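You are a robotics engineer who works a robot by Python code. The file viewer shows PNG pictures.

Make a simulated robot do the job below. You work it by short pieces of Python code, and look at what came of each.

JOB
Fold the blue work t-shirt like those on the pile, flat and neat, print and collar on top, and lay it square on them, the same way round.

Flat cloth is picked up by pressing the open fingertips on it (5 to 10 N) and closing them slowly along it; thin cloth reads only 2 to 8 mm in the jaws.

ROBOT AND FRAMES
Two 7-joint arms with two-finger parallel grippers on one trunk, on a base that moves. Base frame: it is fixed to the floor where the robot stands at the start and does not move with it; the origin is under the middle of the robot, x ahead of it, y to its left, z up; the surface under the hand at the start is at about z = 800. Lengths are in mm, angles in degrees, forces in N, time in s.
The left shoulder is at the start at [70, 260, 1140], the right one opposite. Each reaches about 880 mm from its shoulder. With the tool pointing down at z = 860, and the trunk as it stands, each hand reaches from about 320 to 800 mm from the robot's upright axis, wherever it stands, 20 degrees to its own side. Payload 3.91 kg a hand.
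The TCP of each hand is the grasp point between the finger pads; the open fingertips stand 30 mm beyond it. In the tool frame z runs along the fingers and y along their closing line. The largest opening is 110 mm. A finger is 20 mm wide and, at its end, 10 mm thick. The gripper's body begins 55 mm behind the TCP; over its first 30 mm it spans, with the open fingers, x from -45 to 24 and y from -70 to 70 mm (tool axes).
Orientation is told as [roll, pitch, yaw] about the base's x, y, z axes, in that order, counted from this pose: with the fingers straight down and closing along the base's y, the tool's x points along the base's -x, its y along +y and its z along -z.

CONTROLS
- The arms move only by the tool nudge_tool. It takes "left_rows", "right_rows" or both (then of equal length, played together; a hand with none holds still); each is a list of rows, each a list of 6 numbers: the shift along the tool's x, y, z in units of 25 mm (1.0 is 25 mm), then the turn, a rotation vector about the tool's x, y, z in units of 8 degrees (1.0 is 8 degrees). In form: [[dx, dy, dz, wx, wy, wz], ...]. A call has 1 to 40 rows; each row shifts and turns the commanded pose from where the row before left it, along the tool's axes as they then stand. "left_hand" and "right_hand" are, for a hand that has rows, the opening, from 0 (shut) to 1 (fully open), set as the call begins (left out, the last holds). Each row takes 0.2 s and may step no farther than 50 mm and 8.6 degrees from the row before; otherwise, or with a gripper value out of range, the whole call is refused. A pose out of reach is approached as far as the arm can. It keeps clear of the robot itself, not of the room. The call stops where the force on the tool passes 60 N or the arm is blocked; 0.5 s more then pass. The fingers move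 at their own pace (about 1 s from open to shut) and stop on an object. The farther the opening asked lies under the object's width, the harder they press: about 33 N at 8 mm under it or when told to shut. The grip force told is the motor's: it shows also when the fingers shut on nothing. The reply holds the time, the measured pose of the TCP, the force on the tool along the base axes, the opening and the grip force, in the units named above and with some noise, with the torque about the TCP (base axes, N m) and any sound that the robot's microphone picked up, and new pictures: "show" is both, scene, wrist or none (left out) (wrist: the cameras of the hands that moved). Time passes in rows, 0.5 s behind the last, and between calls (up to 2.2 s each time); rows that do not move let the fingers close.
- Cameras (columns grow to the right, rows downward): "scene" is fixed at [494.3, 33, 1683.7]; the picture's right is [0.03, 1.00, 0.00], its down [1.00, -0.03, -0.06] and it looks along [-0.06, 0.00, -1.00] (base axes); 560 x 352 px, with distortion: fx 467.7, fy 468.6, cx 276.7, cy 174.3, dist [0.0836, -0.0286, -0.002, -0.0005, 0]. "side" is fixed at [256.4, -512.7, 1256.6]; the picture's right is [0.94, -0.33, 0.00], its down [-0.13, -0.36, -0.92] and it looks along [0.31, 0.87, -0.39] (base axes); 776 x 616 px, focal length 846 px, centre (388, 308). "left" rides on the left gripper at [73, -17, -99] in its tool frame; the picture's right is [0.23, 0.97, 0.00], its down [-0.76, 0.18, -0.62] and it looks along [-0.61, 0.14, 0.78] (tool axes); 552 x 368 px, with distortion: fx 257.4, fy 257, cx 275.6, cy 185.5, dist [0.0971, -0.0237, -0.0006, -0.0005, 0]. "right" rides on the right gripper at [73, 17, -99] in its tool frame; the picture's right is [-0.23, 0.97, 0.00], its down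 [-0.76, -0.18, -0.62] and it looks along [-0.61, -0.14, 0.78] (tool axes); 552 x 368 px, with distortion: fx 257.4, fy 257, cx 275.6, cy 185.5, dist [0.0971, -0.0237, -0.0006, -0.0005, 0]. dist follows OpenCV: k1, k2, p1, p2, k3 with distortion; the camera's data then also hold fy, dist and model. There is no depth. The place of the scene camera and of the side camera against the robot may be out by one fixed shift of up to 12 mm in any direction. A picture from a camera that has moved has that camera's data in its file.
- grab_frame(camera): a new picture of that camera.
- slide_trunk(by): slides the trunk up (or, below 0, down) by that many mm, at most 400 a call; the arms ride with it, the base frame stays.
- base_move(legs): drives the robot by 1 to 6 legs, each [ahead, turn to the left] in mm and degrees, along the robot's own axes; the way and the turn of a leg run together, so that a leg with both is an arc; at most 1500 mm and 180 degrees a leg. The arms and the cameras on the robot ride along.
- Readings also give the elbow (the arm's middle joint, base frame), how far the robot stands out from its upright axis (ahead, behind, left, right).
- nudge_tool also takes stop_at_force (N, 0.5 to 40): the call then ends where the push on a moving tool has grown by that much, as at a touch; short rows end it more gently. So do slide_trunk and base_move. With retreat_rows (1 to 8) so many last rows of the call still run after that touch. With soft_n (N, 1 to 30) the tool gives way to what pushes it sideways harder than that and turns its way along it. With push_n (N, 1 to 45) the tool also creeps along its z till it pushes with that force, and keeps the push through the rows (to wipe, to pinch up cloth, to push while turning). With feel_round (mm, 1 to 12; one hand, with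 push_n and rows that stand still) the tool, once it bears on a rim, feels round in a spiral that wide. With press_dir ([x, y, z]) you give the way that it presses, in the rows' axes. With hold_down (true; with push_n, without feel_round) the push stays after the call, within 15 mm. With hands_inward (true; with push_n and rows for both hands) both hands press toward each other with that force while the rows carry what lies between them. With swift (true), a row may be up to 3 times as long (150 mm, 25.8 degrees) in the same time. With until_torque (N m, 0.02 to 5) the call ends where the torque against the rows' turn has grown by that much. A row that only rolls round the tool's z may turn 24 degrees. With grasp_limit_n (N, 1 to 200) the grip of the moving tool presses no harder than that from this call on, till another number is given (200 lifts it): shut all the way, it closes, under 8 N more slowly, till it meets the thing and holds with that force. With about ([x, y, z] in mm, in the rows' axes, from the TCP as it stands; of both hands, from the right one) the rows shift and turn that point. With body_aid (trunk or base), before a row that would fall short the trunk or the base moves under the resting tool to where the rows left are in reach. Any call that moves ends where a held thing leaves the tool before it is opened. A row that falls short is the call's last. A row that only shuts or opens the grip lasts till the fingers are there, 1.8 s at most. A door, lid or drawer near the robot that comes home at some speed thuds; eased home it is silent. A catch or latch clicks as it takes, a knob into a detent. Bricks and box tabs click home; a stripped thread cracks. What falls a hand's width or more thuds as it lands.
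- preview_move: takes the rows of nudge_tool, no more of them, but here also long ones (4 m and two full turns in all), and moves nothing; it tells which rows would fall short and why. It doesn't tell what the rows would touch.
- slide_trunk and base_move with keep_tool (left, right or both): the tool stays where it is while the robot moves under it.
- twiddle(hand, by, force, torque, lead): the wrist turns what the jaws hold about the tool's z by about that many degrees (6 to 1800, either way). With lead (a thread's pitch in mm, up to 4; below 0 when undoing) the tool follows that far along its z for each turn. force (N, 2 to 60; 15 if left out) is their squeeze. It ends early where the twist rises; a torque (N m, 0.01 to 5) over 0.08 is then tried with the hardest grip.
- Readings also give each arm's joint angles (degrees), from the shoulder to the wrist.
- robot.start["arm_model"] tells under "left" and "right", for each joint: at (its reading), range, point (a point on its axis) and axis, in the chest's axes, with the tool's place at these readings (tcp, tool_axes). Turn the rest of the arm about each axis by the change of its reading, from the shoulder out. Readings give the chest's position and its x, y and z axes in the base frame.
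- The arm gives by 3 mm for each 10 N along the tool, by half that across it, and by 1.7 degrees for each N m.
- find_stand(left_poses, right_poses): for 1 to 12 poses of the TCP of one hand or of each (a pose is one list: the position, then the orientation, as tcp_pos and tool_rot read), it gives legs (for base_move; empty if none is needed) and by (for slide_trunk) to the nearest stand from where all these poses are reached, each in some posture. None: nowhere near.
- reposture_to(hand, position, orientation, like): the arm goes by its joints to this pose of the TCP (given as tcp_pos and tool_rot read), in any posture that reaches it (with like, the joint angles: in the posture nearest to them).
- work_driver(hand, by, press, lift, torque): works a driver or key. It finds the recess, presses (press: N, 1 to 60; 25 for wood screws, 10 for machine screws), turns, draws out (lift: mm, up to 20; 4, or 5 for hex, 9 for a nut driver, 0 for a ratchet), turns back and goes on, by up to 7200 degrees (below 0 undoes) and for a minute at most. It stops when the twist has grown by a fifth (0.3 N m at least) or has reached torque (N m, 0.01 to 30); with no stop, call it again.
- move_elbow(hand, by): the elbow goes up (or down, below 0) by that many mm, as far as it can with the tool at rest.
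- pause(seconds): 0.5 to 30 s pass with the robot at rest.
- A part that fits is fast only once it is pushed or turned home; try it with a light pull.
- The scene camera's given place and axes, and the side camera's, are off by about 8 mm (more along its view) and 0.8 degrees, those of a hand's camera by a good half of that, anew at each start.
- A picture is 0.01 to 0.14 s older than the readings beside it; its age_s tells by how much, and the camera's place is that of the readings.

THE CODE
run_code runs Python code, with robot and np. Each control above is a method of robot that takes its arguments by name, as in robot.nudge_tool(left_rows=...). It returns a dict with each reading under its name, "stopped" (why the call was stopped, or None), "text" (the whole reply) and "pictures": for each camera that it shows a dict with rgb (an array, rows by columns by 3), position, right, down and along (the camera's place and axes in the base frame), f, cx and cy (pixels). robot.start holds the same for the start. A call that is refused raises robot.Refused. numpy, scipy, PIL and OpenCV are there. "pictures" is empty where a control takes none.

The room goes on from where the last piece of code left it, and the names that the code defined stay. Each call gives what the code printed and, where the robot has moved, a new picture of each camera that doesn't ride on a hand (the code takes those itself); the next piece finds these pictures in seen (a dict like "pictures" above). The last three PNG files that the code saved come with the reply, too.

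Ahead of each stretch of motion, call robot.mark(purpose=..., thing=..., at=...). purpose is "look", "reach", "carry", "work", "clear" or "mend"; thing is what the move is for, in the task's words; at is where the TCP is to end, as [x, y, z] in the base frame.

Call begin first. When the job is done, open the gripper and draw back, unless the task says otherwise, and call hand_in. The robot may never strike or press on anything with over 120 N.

Request:
begin()

```text
The code runs in /workdir/runs/start0.
time: 0.0
left_tcp_pos: [534.5, 337.9, 1130.6]
left_tool_rot: [0.0, -0.1, 0.0]
left_force: [0.0, 0.1, 0.0]
left_ft_torque: [-0.05, 0.0, 0.02]
left_finger_gap: 109.9
left_finger_force: 0.1
left_joint angles: [138.8, 31.1, -128.9, 87.5, -83.6, 40.4, 134.4]
left_elbow: [305.5, 434.4, 1380.2]
right_tcp_pos: [372.3, -103.8, 1086.4]
right_tool_rot: [0.0, 0.1, 0.0]
right_force: [0.6, 0.7, -0.5]
right_ft_torque: [-0.01, 0.03, 0.0]
right_finger_gap: 110.2
right_finger_force: 0.0
right_joint angles: [123.0, 18.4, -83.6, 126.0, -83.6, 35.0, -158.6]
right_elbow: [379.8, -351.3, 1343.0]
trunk travel left (down, up): [-650.0, 290.0]
robot x, y, heading: [-1.4, 1.4, 0.2]
stands out: [589.0, 284.0, 519.0, 417.0]
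chest position: [0.8, -0.3, 1139.3]
chest axes: [[1.0, 0.0, -0.0002], [0.0, 1.0, -0.0001], [0.0002, 0.0001, 1.0]]
at 0 s; pictures: scene, side
```

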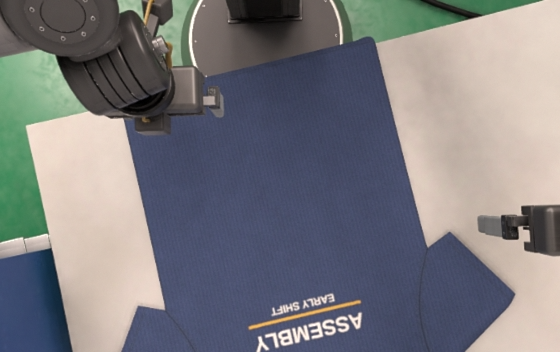

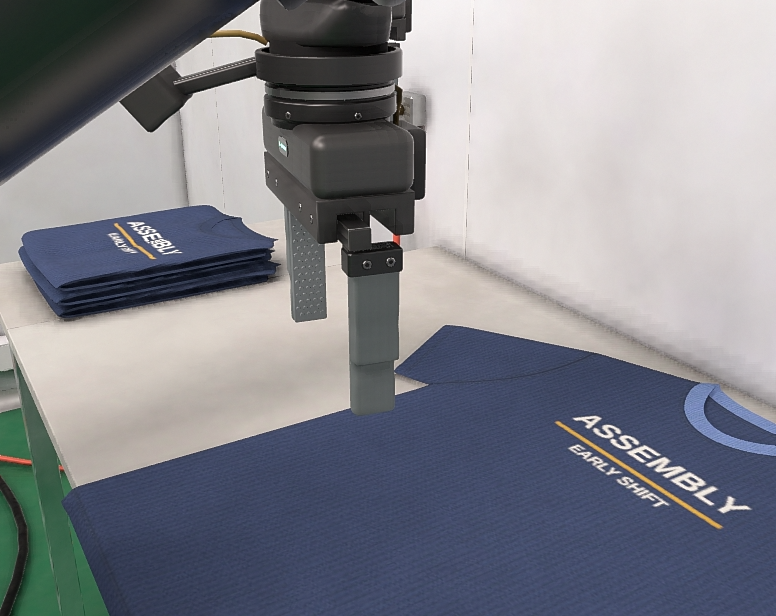

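```python
from PIL import Image
import cv2
print(robot.start.keys())
print(robot.start['pictures'].keys())
P={}
for c in ['scene','side','left','right']:
    r=robot.grab_frame(camera=c)
    p=r['pictures'][c]
    P[c]=p
    print(c,{k:v for k,v in p.items() if k!='rgb'})
def save(p,name,s=2):
    im=Image.fromarray(p['rgb'] if isinstance(p,dict) else p)
    im=im.resize((int(im.width*s),int(im.height*s)),Image.LANCZOS); im.save(name)
save(P['scene'],'scene.png',2.5);save(P['left'],'left.png');save(P['right'],'right.png')
print(robot.start['arm_model'])
```

```text
dict_keys(['stopped', 'text', 'time', 'left_tcp_pos', 'left_tool_rot', 'left_force', 'left_ft_torque', 'left_finger_gap', 'left_finger_force', 'left_joint angles', 'left_elbow', 'right_tcp_pos', 'right_tool_rot', 'right_force', 'right_ft_torque', 'right_finger_gap', 'right_finger_force', 'right_joint angles', 'right_elbow', 'trunk travel left (down, up)', 'robot x, y, heading', 'stands out', 'chest position', 'chest axes', 'pictures', 'arm_model'])
dict_keys(['scene', 'right', 'left', 'side'])
scene {'position': array([ 494.3,   33. , 1683.7]), 'right': array([0.0272, 0.9996, 0.    ]), 'down': array([ 0.998 , -0.0271, -0.0572]), 'along': array([-0.0572,  0.0016, -0.9984]), 'f': 467.7, 'cx': 276.7, 'cy': 174.3, 'fy': 468.6, 'dist': array([ 0.0836, -0.0286, -0.002 , -0.0005,  0.    ]), 'model': 'radial', 'age_s': 0.116}
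side {'position': array([ 256.4, -512.7, 1256.6]), 'right': array([ 0.9434, -0.3317,  0.    ]), 'down': array([-0.128 , -0.3639, -0.9226]), 'along': array([ 0.306 ,  0.8704, -0.3858]), 'f': 846.2, 'cx': 388.0, 'cy': 308.0, 'age_s': 0.113}
left {'position': array([ 462. ,  321.6, 1230.6]), 'right': array([-0.2292,  0.9734, -0.0011]), 'down': array([0.7608, 0.1799, 0.6237]), 'along': array([ 0.6072,  0.1421, -0.7817]), 'f': 257.4, 'cx': 275.6, 'cy': 185.5, 'fy': 257.0, 'dist': array([ 0.0971, -0.0237, -0.0006, -0.0005,  0.    ]), 'model': 'radial', 'age_s': 0.02}
right {'position': array([ 298.3,  -88.6, 1185. ]), 'right': array([ 2.255e-01,  9.742e-01, -4.000e-04]), 'down': array([ 0.7623, -0.1762,  0.6228]), 'along': array([ 0.6067, -0.1407, -0.7824]), 'f': 257.4, 'cx': 275.6, 'cy': 185.5, 'fy': 257.0, 'dist': array([ 0.0971, -0.0237, -0.0006, -0.0005,  0.    ]), 'model': 'radial', 'age_s': 0.021}
{'left': {'at': [138.76, 31.09, -128.9, 87.53, -83.65, 40.43, 134.35], 'range': [[-66.0, 170.0], [-23.0, 147.0], [-147.0, 147.0], [2.0, 144.0], [-84.0, 84.0], [-115.0, 115.0], [-172.0, 172.0]], 'point': [[69.8, 187.7, 0.1], [69.8, 260.1, 0.1], [133.9, 318.7, 73.2], [306.2, 434.8, 240.4], [499.3, 302.3, 241.0], [534.5, 338.2, 182.0], [534.5, 338.2, 127.0]], 'axis': [[0.0, -1.0, -0.0001], [-0.7521, -0.0001, 0.6591], [-0.5644, -0.5163, -0.6441], [0.3715, 0.5379, -0.7568], [-0.5321, -0.5446, -0.6483], [-0.715, 0.6991, -0.0004], [-0.0001, 0.0005, 1.0]], 'slides': [False, False, False, False, False, False, False], 'tcp': [534.5, 338.1, -8.0], 'tool_axes': [[-1.0, 0.0, -0.0001], [0.0, 1.0, -0.0005], [0.0001, -0.0005, -1.0]]}, 'right': {'at': [123.0, 18.43, -83.64, 126.01, -83.65, 34.98, -158.63], 'range': [[-66.0, 170.0], [-23.0, 147.0], [-147.0, 147.0], [2.0, 144.0], [-84.0, 84.0], [-115.0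, 115.0], [-172.0, 172.0]], 'point': [[69.8, -187.9, 0.1], [69.8, -260.2, 0.1], [160.1, -296.1, 58.7], [377.1, -350.7, 203.8], [330.4, -121.3, 200.7], [371.8, -105.0, 137.2], [371.8, -105.0, 82.2]], 'axis': [[0.0, -1.0, -0.0001], [0.5448, 0.0001, -0.8386], [0.7956, -0.3162, 0.5168], [-0.5708, -0.1052, 0.8143], [0.763, 0.2986, 0.5734], [-0.3648, 0.9311, 0.0005], [0.0, 0.0005, -1.0]], 'slides': [False, False, False, False, False, False, False], 'tcp': [371.8, -104.9, -52.8], 'tool_axes': [[-1.0, -0.0003, 0.0], [-0.0003, 1.0, 0.0005], [0.0, 0.0005, -1.0]]}}
at 0 s; pictures: scene.png, left.png, right.png
```

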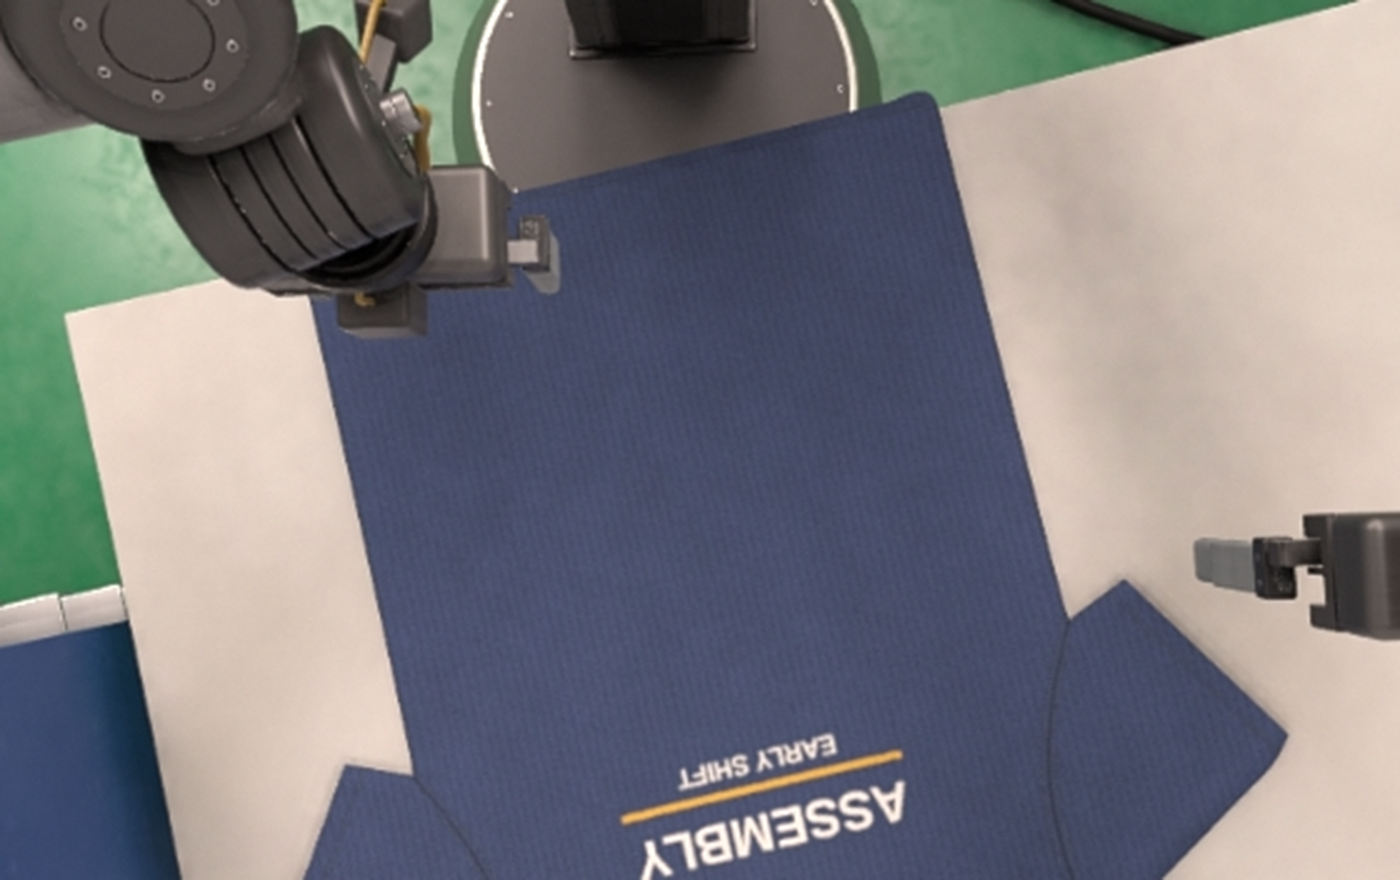

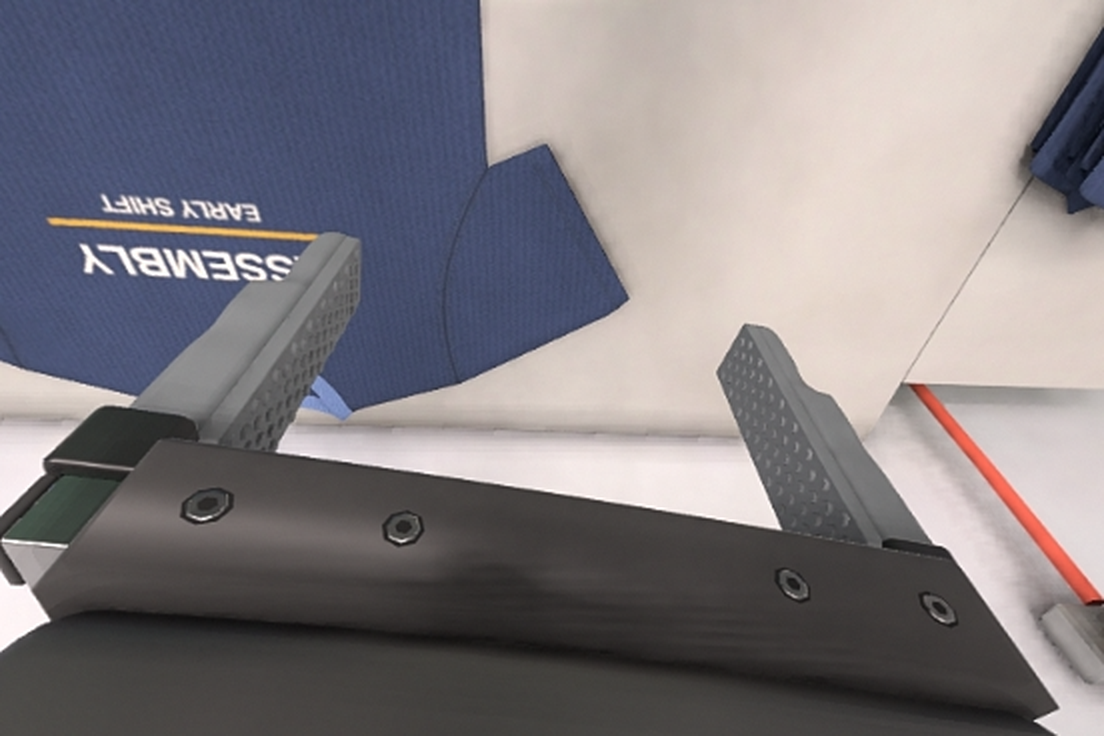

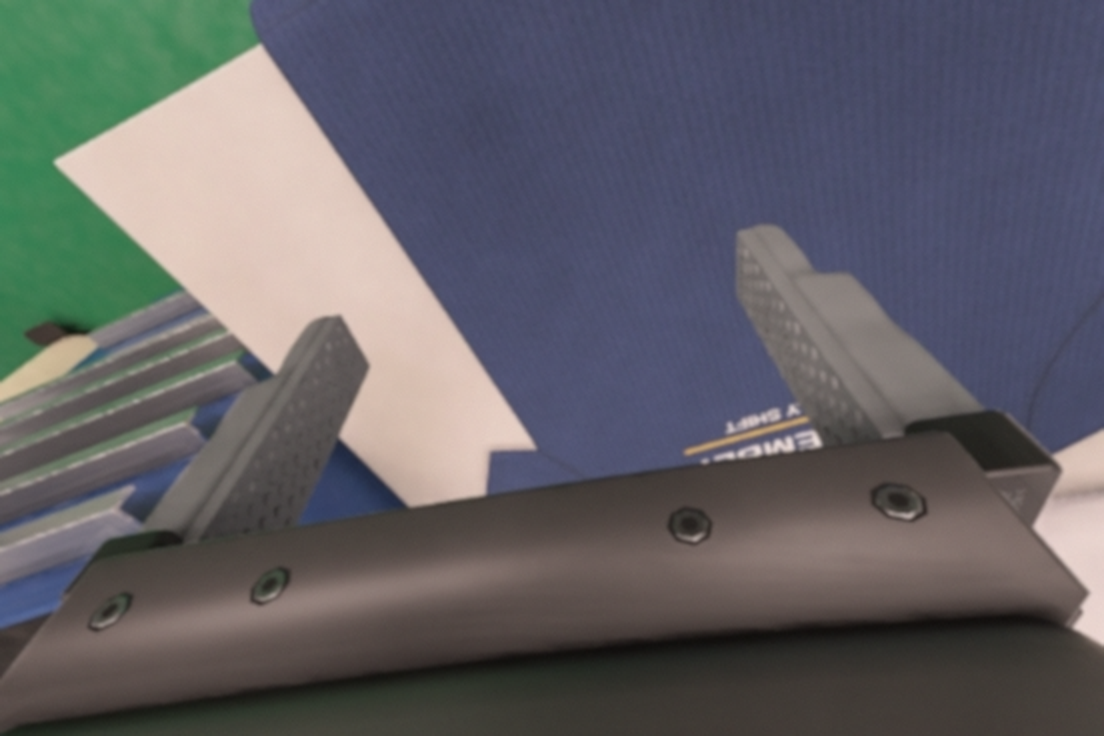

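```python
def ray(p,u,v):
    fy=p.get('fy',p['f'])
    if 'dist' in p:
        K=np.array([[p['f'],0,p['cx']],[0,fy,p['cy']],[0,0,1]])
        x,y=cv2.undistortPoints(np.array([[[u,v]]],float),K,np.array(p['dist']))[0,0]
    else: x,y=(u-p['cx'])/p['f'],(v-p['cy'])/fy
    return np.array(p['along'])+x*np.array(p['right'])+y*np.array(p['down'])
def hit(p,u,v,z=800):
    d=ray(p,u,v);o=np.array(p['position']);return o+d*(z-o[2])/d[2]
def proj(p,X):
    X=np.asarray(X,float);d=X-np.array(p['position'])
    z=d@np.array(p['along']);x=d@np.array(p['right'])/z;y=d@np.array(p['down'])/z
    bad=(z<=0)
    if 'dist' in p:
        k1,k2,p1,p2,k3=p['dist'];r2=x*x+y*y;f=1+k1*r2+k2*r2*r2+k3*r2**3
        bad=bad|(r2>2.2)
        x,y=x*f+2*p1*x*y+p2*(r2+2*x*x),y*f+p1*(r2+2*y*y)+2*p2*x*y
    u=x*p['f']+p['cx'];v=y*p.get('fy',p['f'])+p['cy']
    return np.stack([np.where(bad,-9999,u),np.where(bad,-9999,v)],-1)
def tri(obs):
    A=np.zeros((3,3));b=np.zeros(3)
    for p,u,v in obs:
        d=ray(p,u,v);d/=np.linalg.norm(d);M=np.eye(3)-np.outer(d,d);A+=M;b+=M@np.array(p['position'])
    X=np.linalg.solve(A,b);return X,[ (proj(p,X)-[u,v]).round(1) for p,u,v in obs]
def ortho(p,z=800,xr=(0,1100),yr=(-600,1200),s=0.8,grid=100):
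    xs=np.arange(xr[1],xr[0],-1/s);ys=np.arange(yr[1],yr[0],-1/s)
    X,Y=np.meshgrid(xs,ys,indexing='ij')
    uv=proj(p,np.stack([X,Y,np.full_like(X,z)],-1)).astype(np.float32)
    im=cv2.remap(p['rgb'],uv[...,0],uv[...,1],cv2.INTER_CUBIC)
    if grid:
        ov=im.copy()
        for x in range(int(np.ceil(xr[0]/grid))*grid,xr[1],grid):
            r=int((xr[1]-x)*s);cv2.line(ov,(0,r),(im.shape[1],r),(255,255,0),1);cv2.putText(im,str(x),(2,r-2),0,0.4,(255,0,0),1)
        for y in range(int(np.ceil(yr[0]/grid))*grid,yr[1],grid):
            c=int((yr[1]-y)*s);cv2.line(ov,(c,0),(c,im.shape[0]),(255,255,0),1);cv2.putText(im,str(y),(c+2,12),0,0.4,(255,0,0),1)
        im=cv2.addWeighted(im,0.7,ov,0.3,0)
    return im
def crop(p,box,name,s=4):
    a=p['rgb'] if isinstance(p,dict) else p
    save(a[box[1]:box[3],box[0]:box[2]],name,s)
crop(P['side'],(0,170,320,350),'pile.png',4)
save(ortho(P['side']),'os.png',1)
save(ortho(P['left']),'ol.png',1)
```

```text
at 0 s; pictures: pile.png, os.png, ol.png
```

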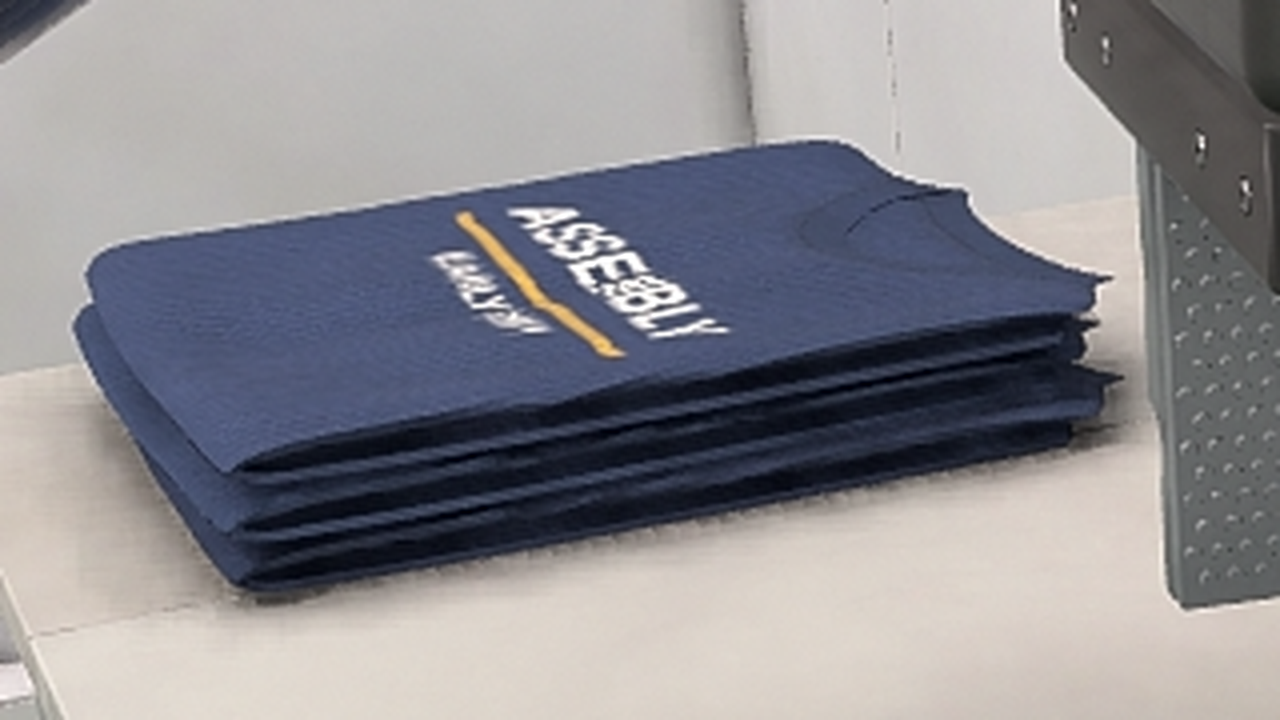

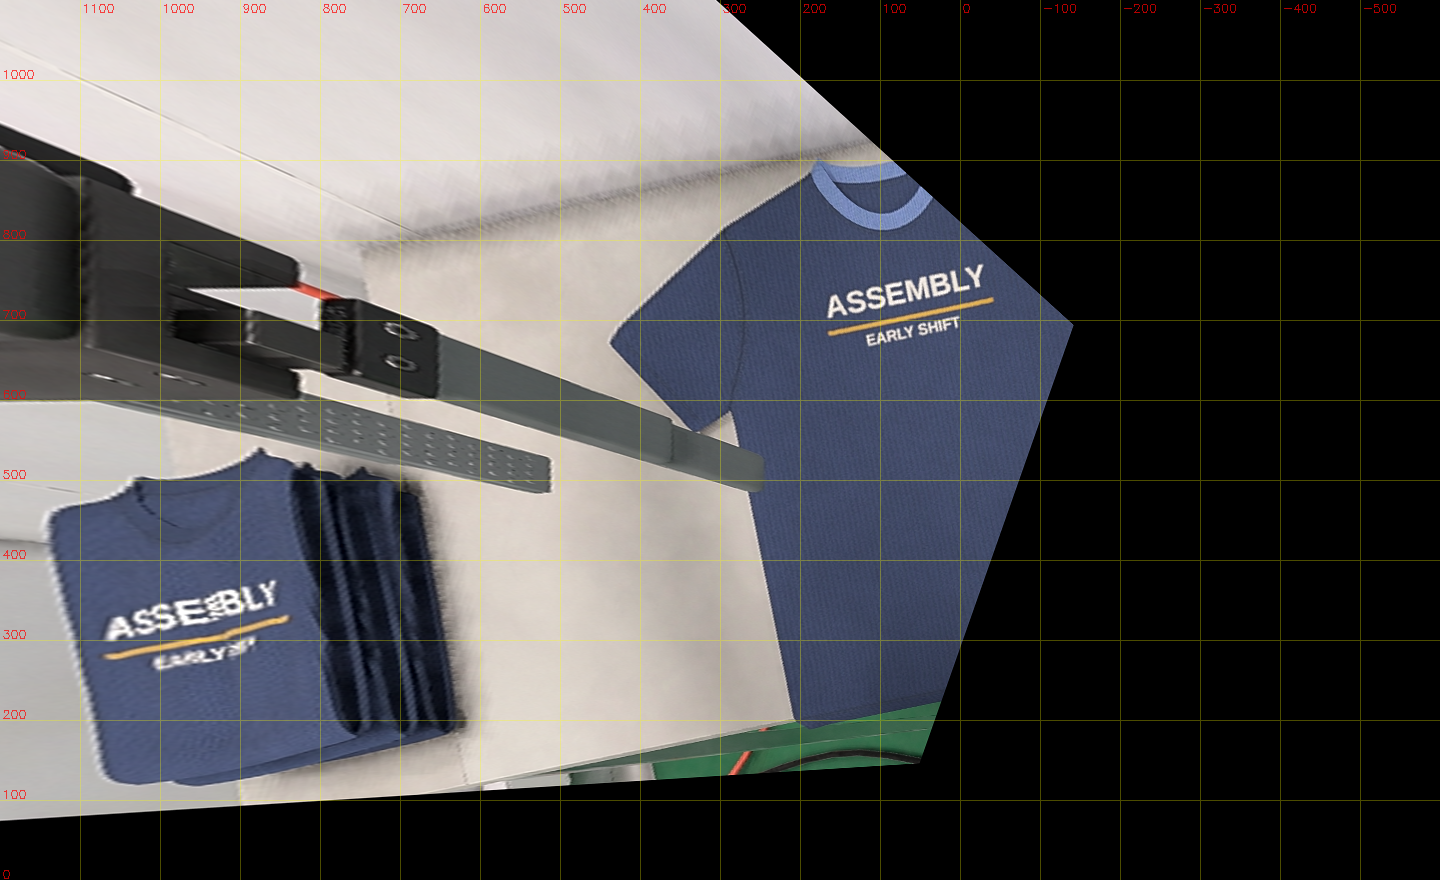

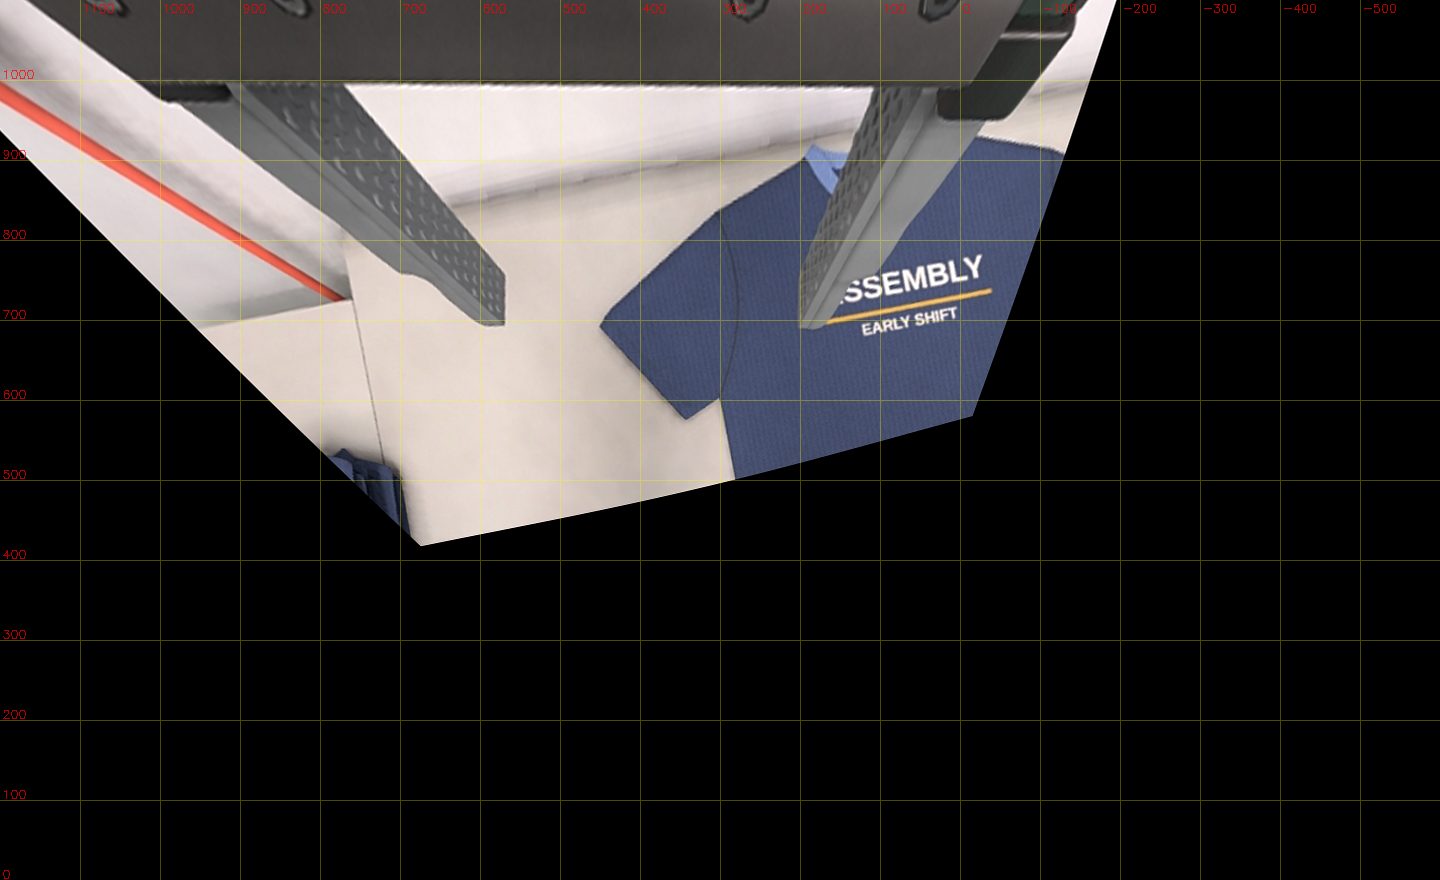

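```python
save(ortho(P['scene']),'oc.png',1)
save(ortho(P['right']),'or.png',1)
S,D,L,R=P['scene'],P['side'],P['left'],P['right']
pts={'armpitL':[(S,1070/2.5,621/2.5),(D,429,384),(L,487/2,168/2)],
'slvL_low':[(S,1124/2.5,579/2.5),(D,395,371),(L,547/2,144/2)],
'slvL_up':[(S,1288/2.5,736/2.5),(D,446,325),(L,629/2,298/2)],
'barR':[(S,622/2.5,821/2.5),(D,722,527),(L,48/2,221/2),(R,686/2,453/2)],
'barL':[(S,902/2.5,754/2.5),(D,556,422)],
'armpitR':[(S,413/2.5,777/2.5),(R,537/2,451/2)],
'tcorner':[(S,66/2.5,315/2.5),(R,54/2,161/2)],
}
for k,o in pts.items():
    X,e=tri(o);print(k,X.round(1),e,[hit(*a).round()[:2] for a in o])
```

```text
armpitL [596.6 306.4 794.9] [array([-3.6,  3.8]), array([ 0.9, -4.3]), array([ 3.9, -5.6])] [array([589., 312.]), array([588., 288.]), array([605., 302.])]
slvL_low [567.9 348.5 795.4] [array([-3. ,  4.6]), array([-0.2, -3.3]), array([ 3.6, -5.9])] [array([559., 353.]), array([562., 332.]), array([576., 345.])]
slvL_up [682.9 457.6 796. ] [array([-4.3,  3.9]), array([ 1.1, -4.3]), array([ 4.2, -4.6])] [array([675., 464.]), array([672., 436.]), array([692., 452.])]
barR [732.5 -35.  800.8] [array([-5.5,  3.7]), array([-0.4, -5.8]), array([ 1.2, -2.5]), array([ 2.7, -2.7])] [array([726., -25.]), array([728., -41.]), array([738., -39.]), array([741., -41.])]
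barL [690.1 183.8 787.3] [array([-1. ,  2.1]), array([-4.1,  0. ])] [array([683., 184.]), array([683., 164.])]
armpitR [ 686.9 -184.5  812.8] [array([-5.4,  0.2]), array([ 4.4, -1.3])] [array([ 690., -178.]), array([ 702., -198.])]
tcorner [ 342. -419.  826.] [array([-2.1, -2.3]), array([5.7, 2.2])] [array([ 342., -429.]), array([ 341., -448.])]
at 0 s; pictures: oc.png, or.png
```

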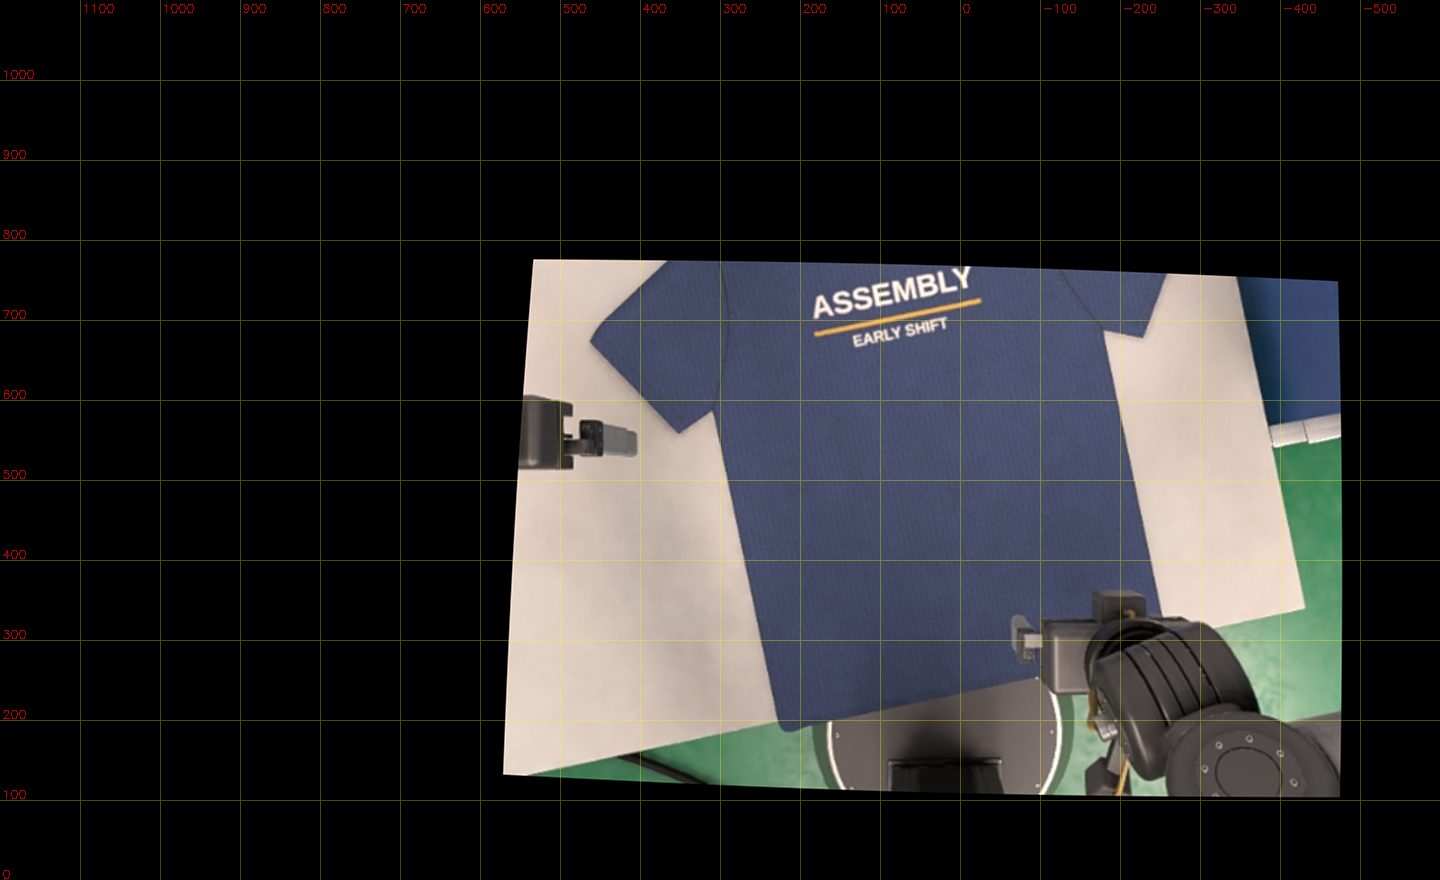

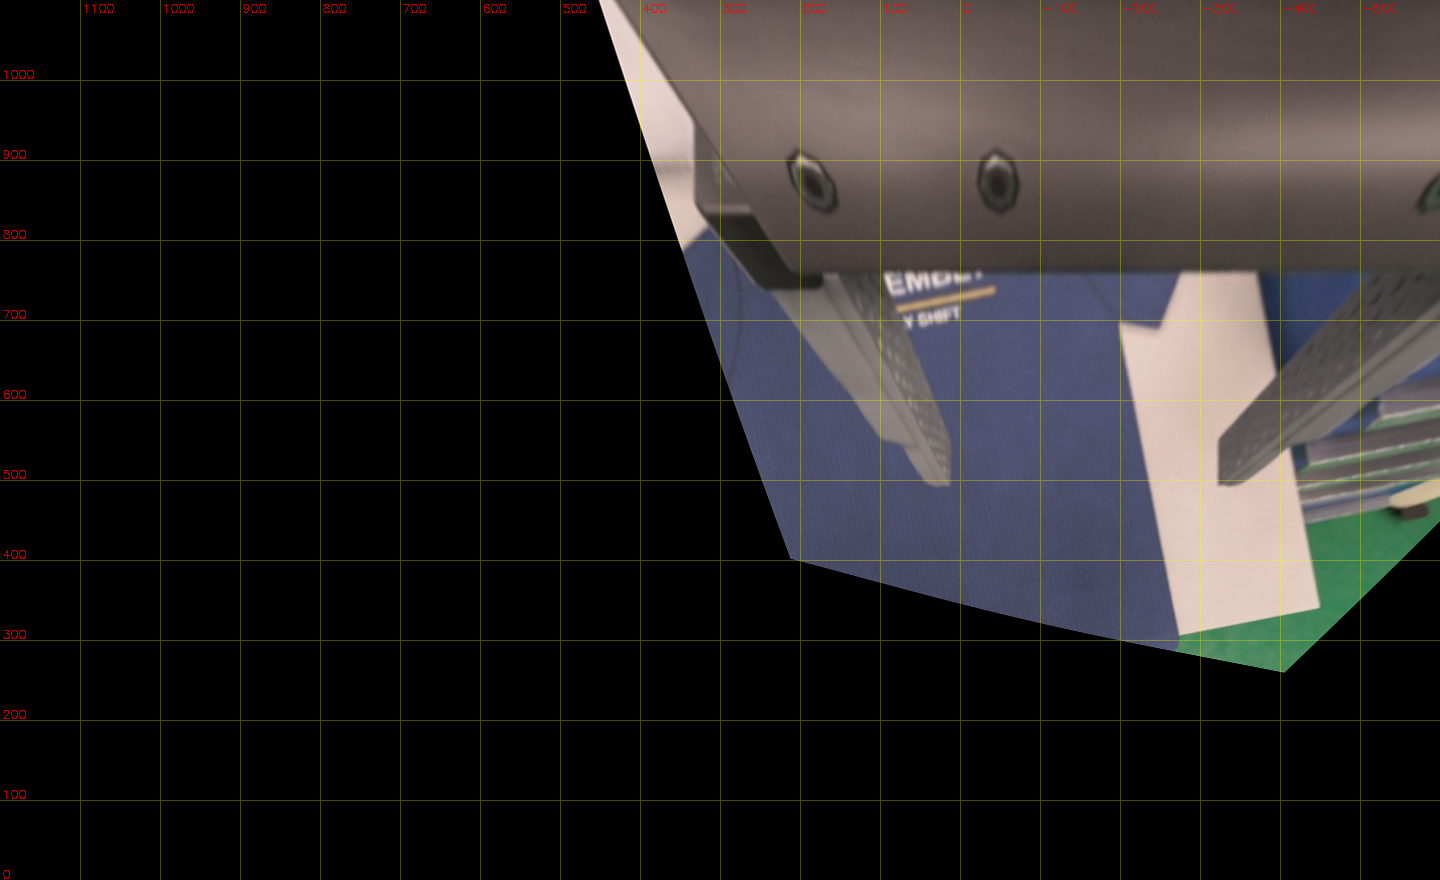

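```python
crop(D,(0,320,200,616),'a.png',4)
crop(D,(560,320,776,540),'b.png',5)
crop(D,(260,200,480,430),'c.png',5)
```

```text
at 0 s; pictures: a.png, b.png, c.png
```

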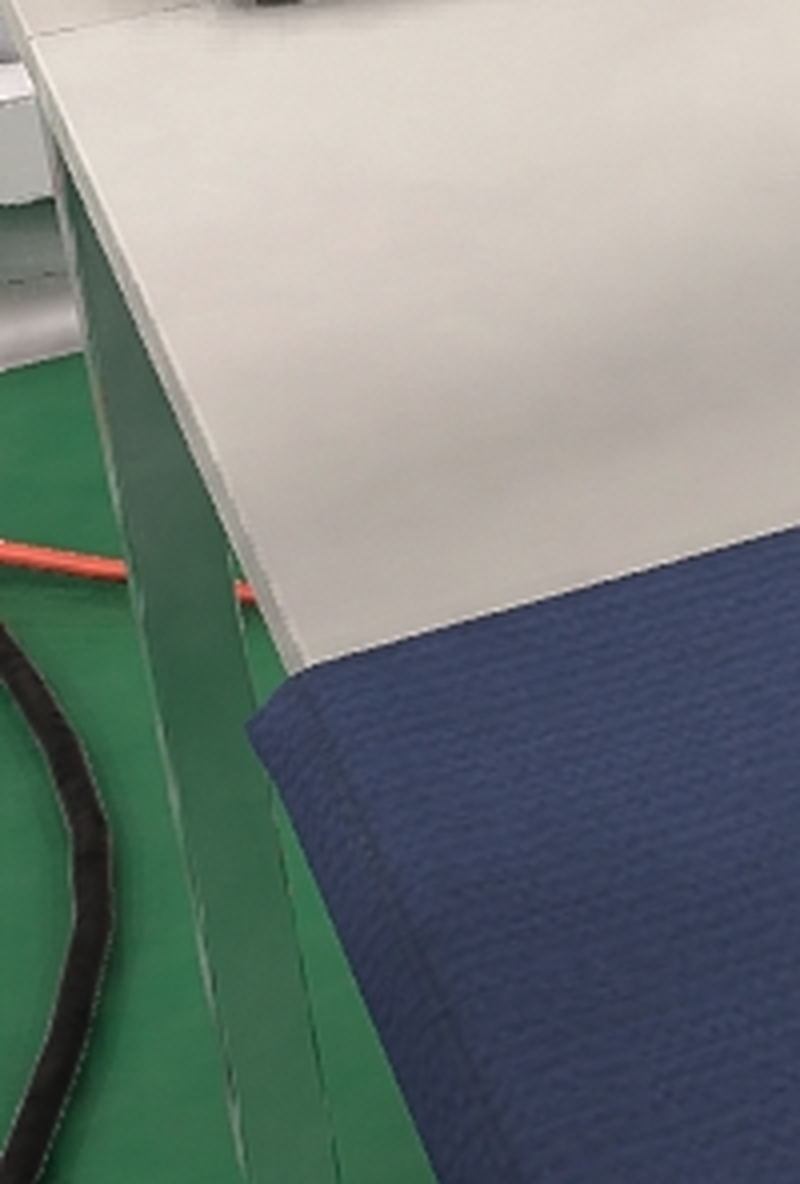

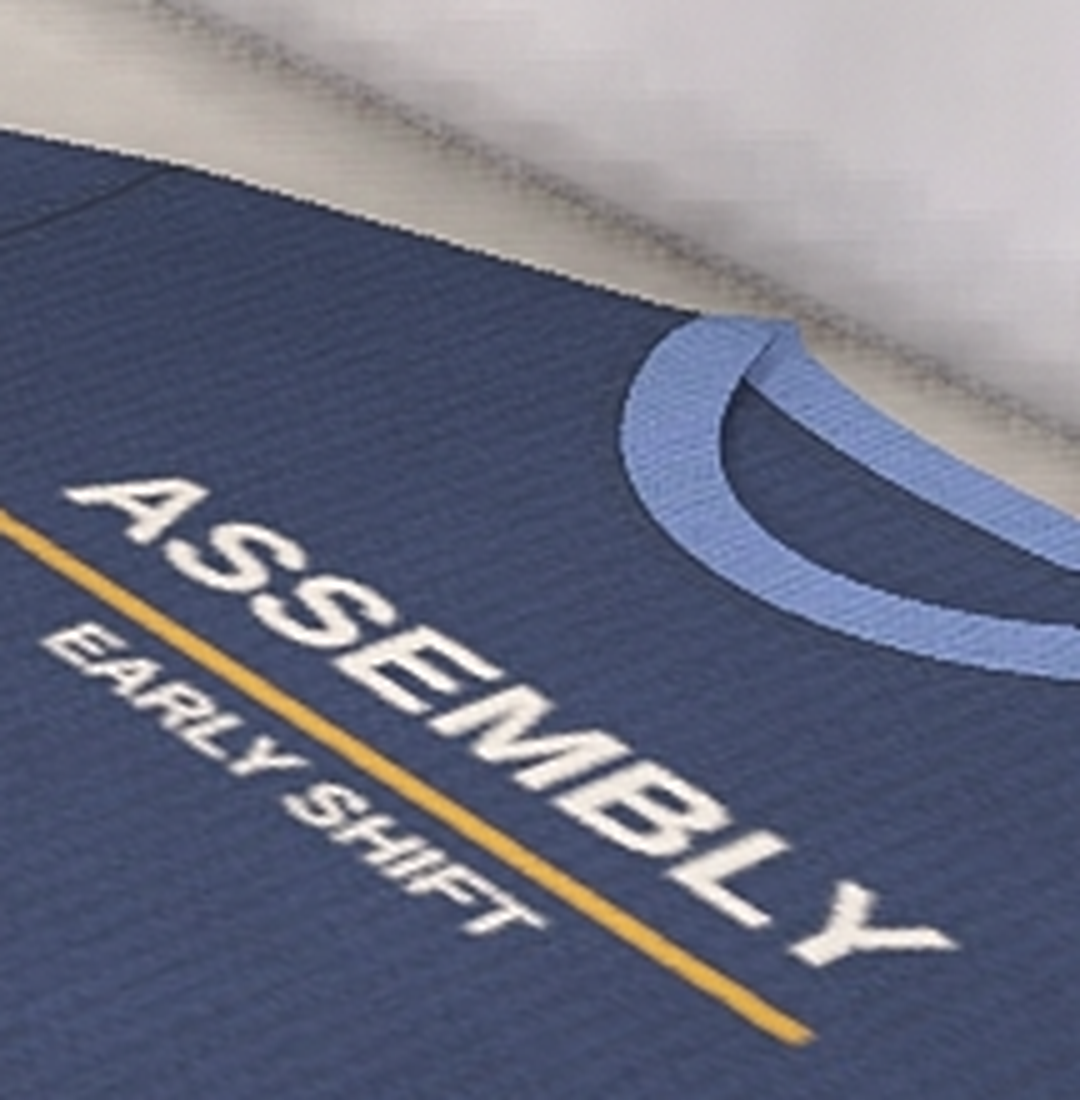

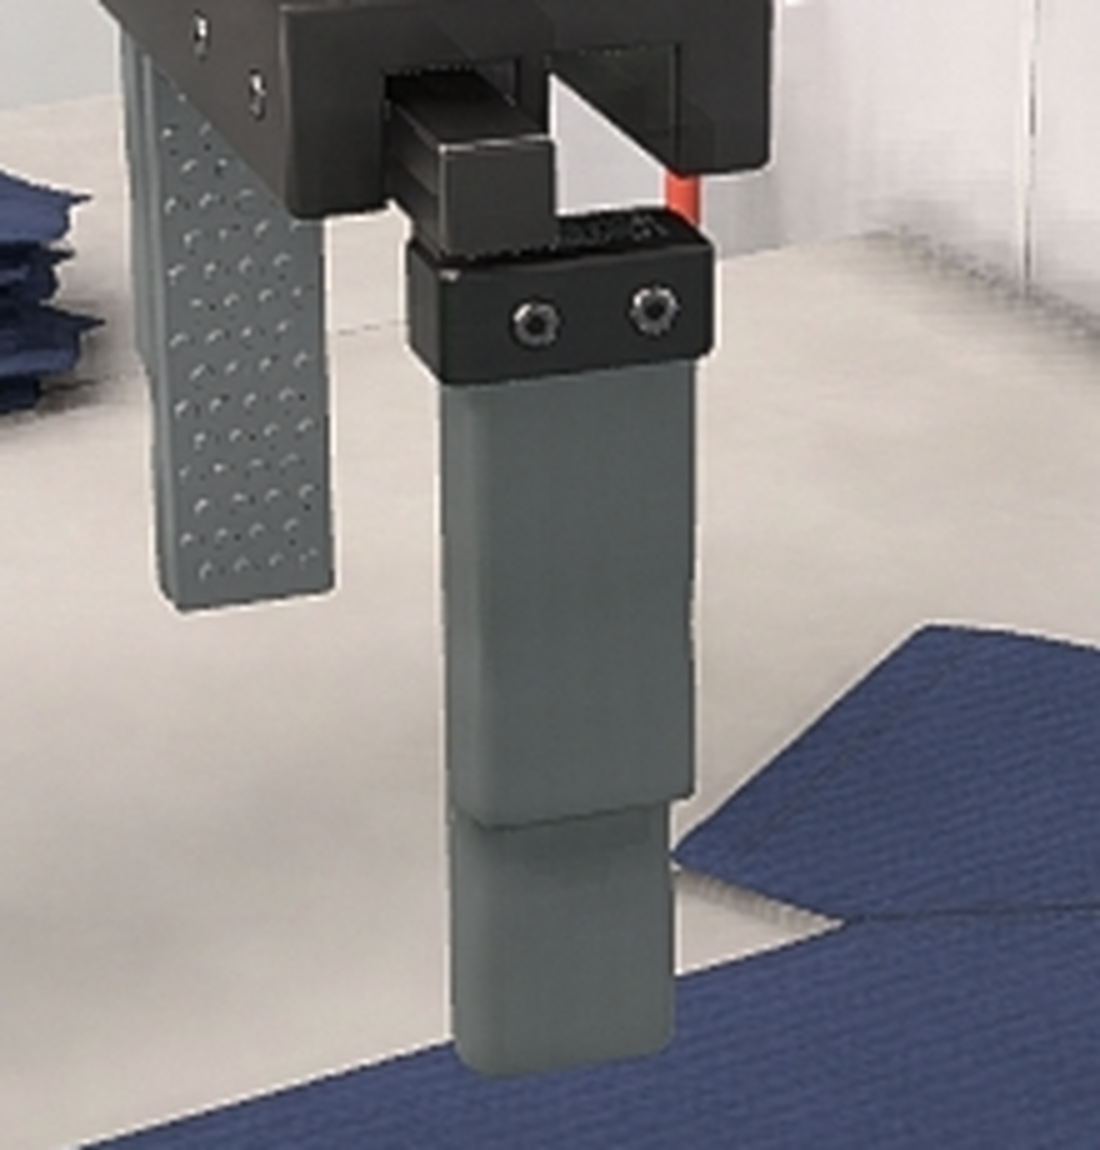

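```python
from scipy.spatial.transform import Rotation as Rot
R0=np.diag([-1.,1,-1])
def Rtool(rpy): return Rot.from_euler('xyz',rpy,degrees=True).as_matrix()@R0
def rpy_of(Rm): return Rot.from_matrix(Rm@R0.T).as_euler('xyz',degrees=True)
def fingers(pos,rpy,gap):
    Rm=Rtool(rpy);out=[]
    for sg in(1,-1):
        q=np.array([[10,sg*gap/2,30],[-10,sg*gap/2,30],[-10,sg*(gap/2+10),30],[10,sg*(gap/2+10),30]])
        out.append(np.array(pos)+q@Rm.T)
    return out
def overlay(p,polys,box,s):
    a=np.array(Image.fromarray(p['rgb'][box[1]:box[3],box[0]:box[2]]).resize(((box[2]-box[0])*s,(box[3]-box[1])*s),Image.LANCZOS))
    for q in polys:
        uv=(proj(p,q)+0.5-box[:2])*s-0.5
        cv2.polylines(a,[np.round(uv).astype(np.int32)],True,(255,0,0),1)
    return a
st=robot.start
FL=fingers(st['left_tcp_pos'],st['left_tool_rot'],110);FR=fingers(st['right_tcp_pos'],st['right_tool_rot'],110)
a=overlay(S,FL+FR,np.array([180,70,260,140]),8);b=overlay(S,FL+FR,np.array([460,190,540,260]),8)
save(np.hstack([a,b]),'a.png',1)
save(overlay(D,FR,np.array([270,290,420,430]),6),'b.png',1)
save(np.vstack([overlay(L,FL,np.array([120,90,420,220]),4),overlay(R,FR,np.array([120,90,420,220]),4)]),'c.png',1)
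```

```text
at 0 s; pictures: a.png, b.png, c.png
```

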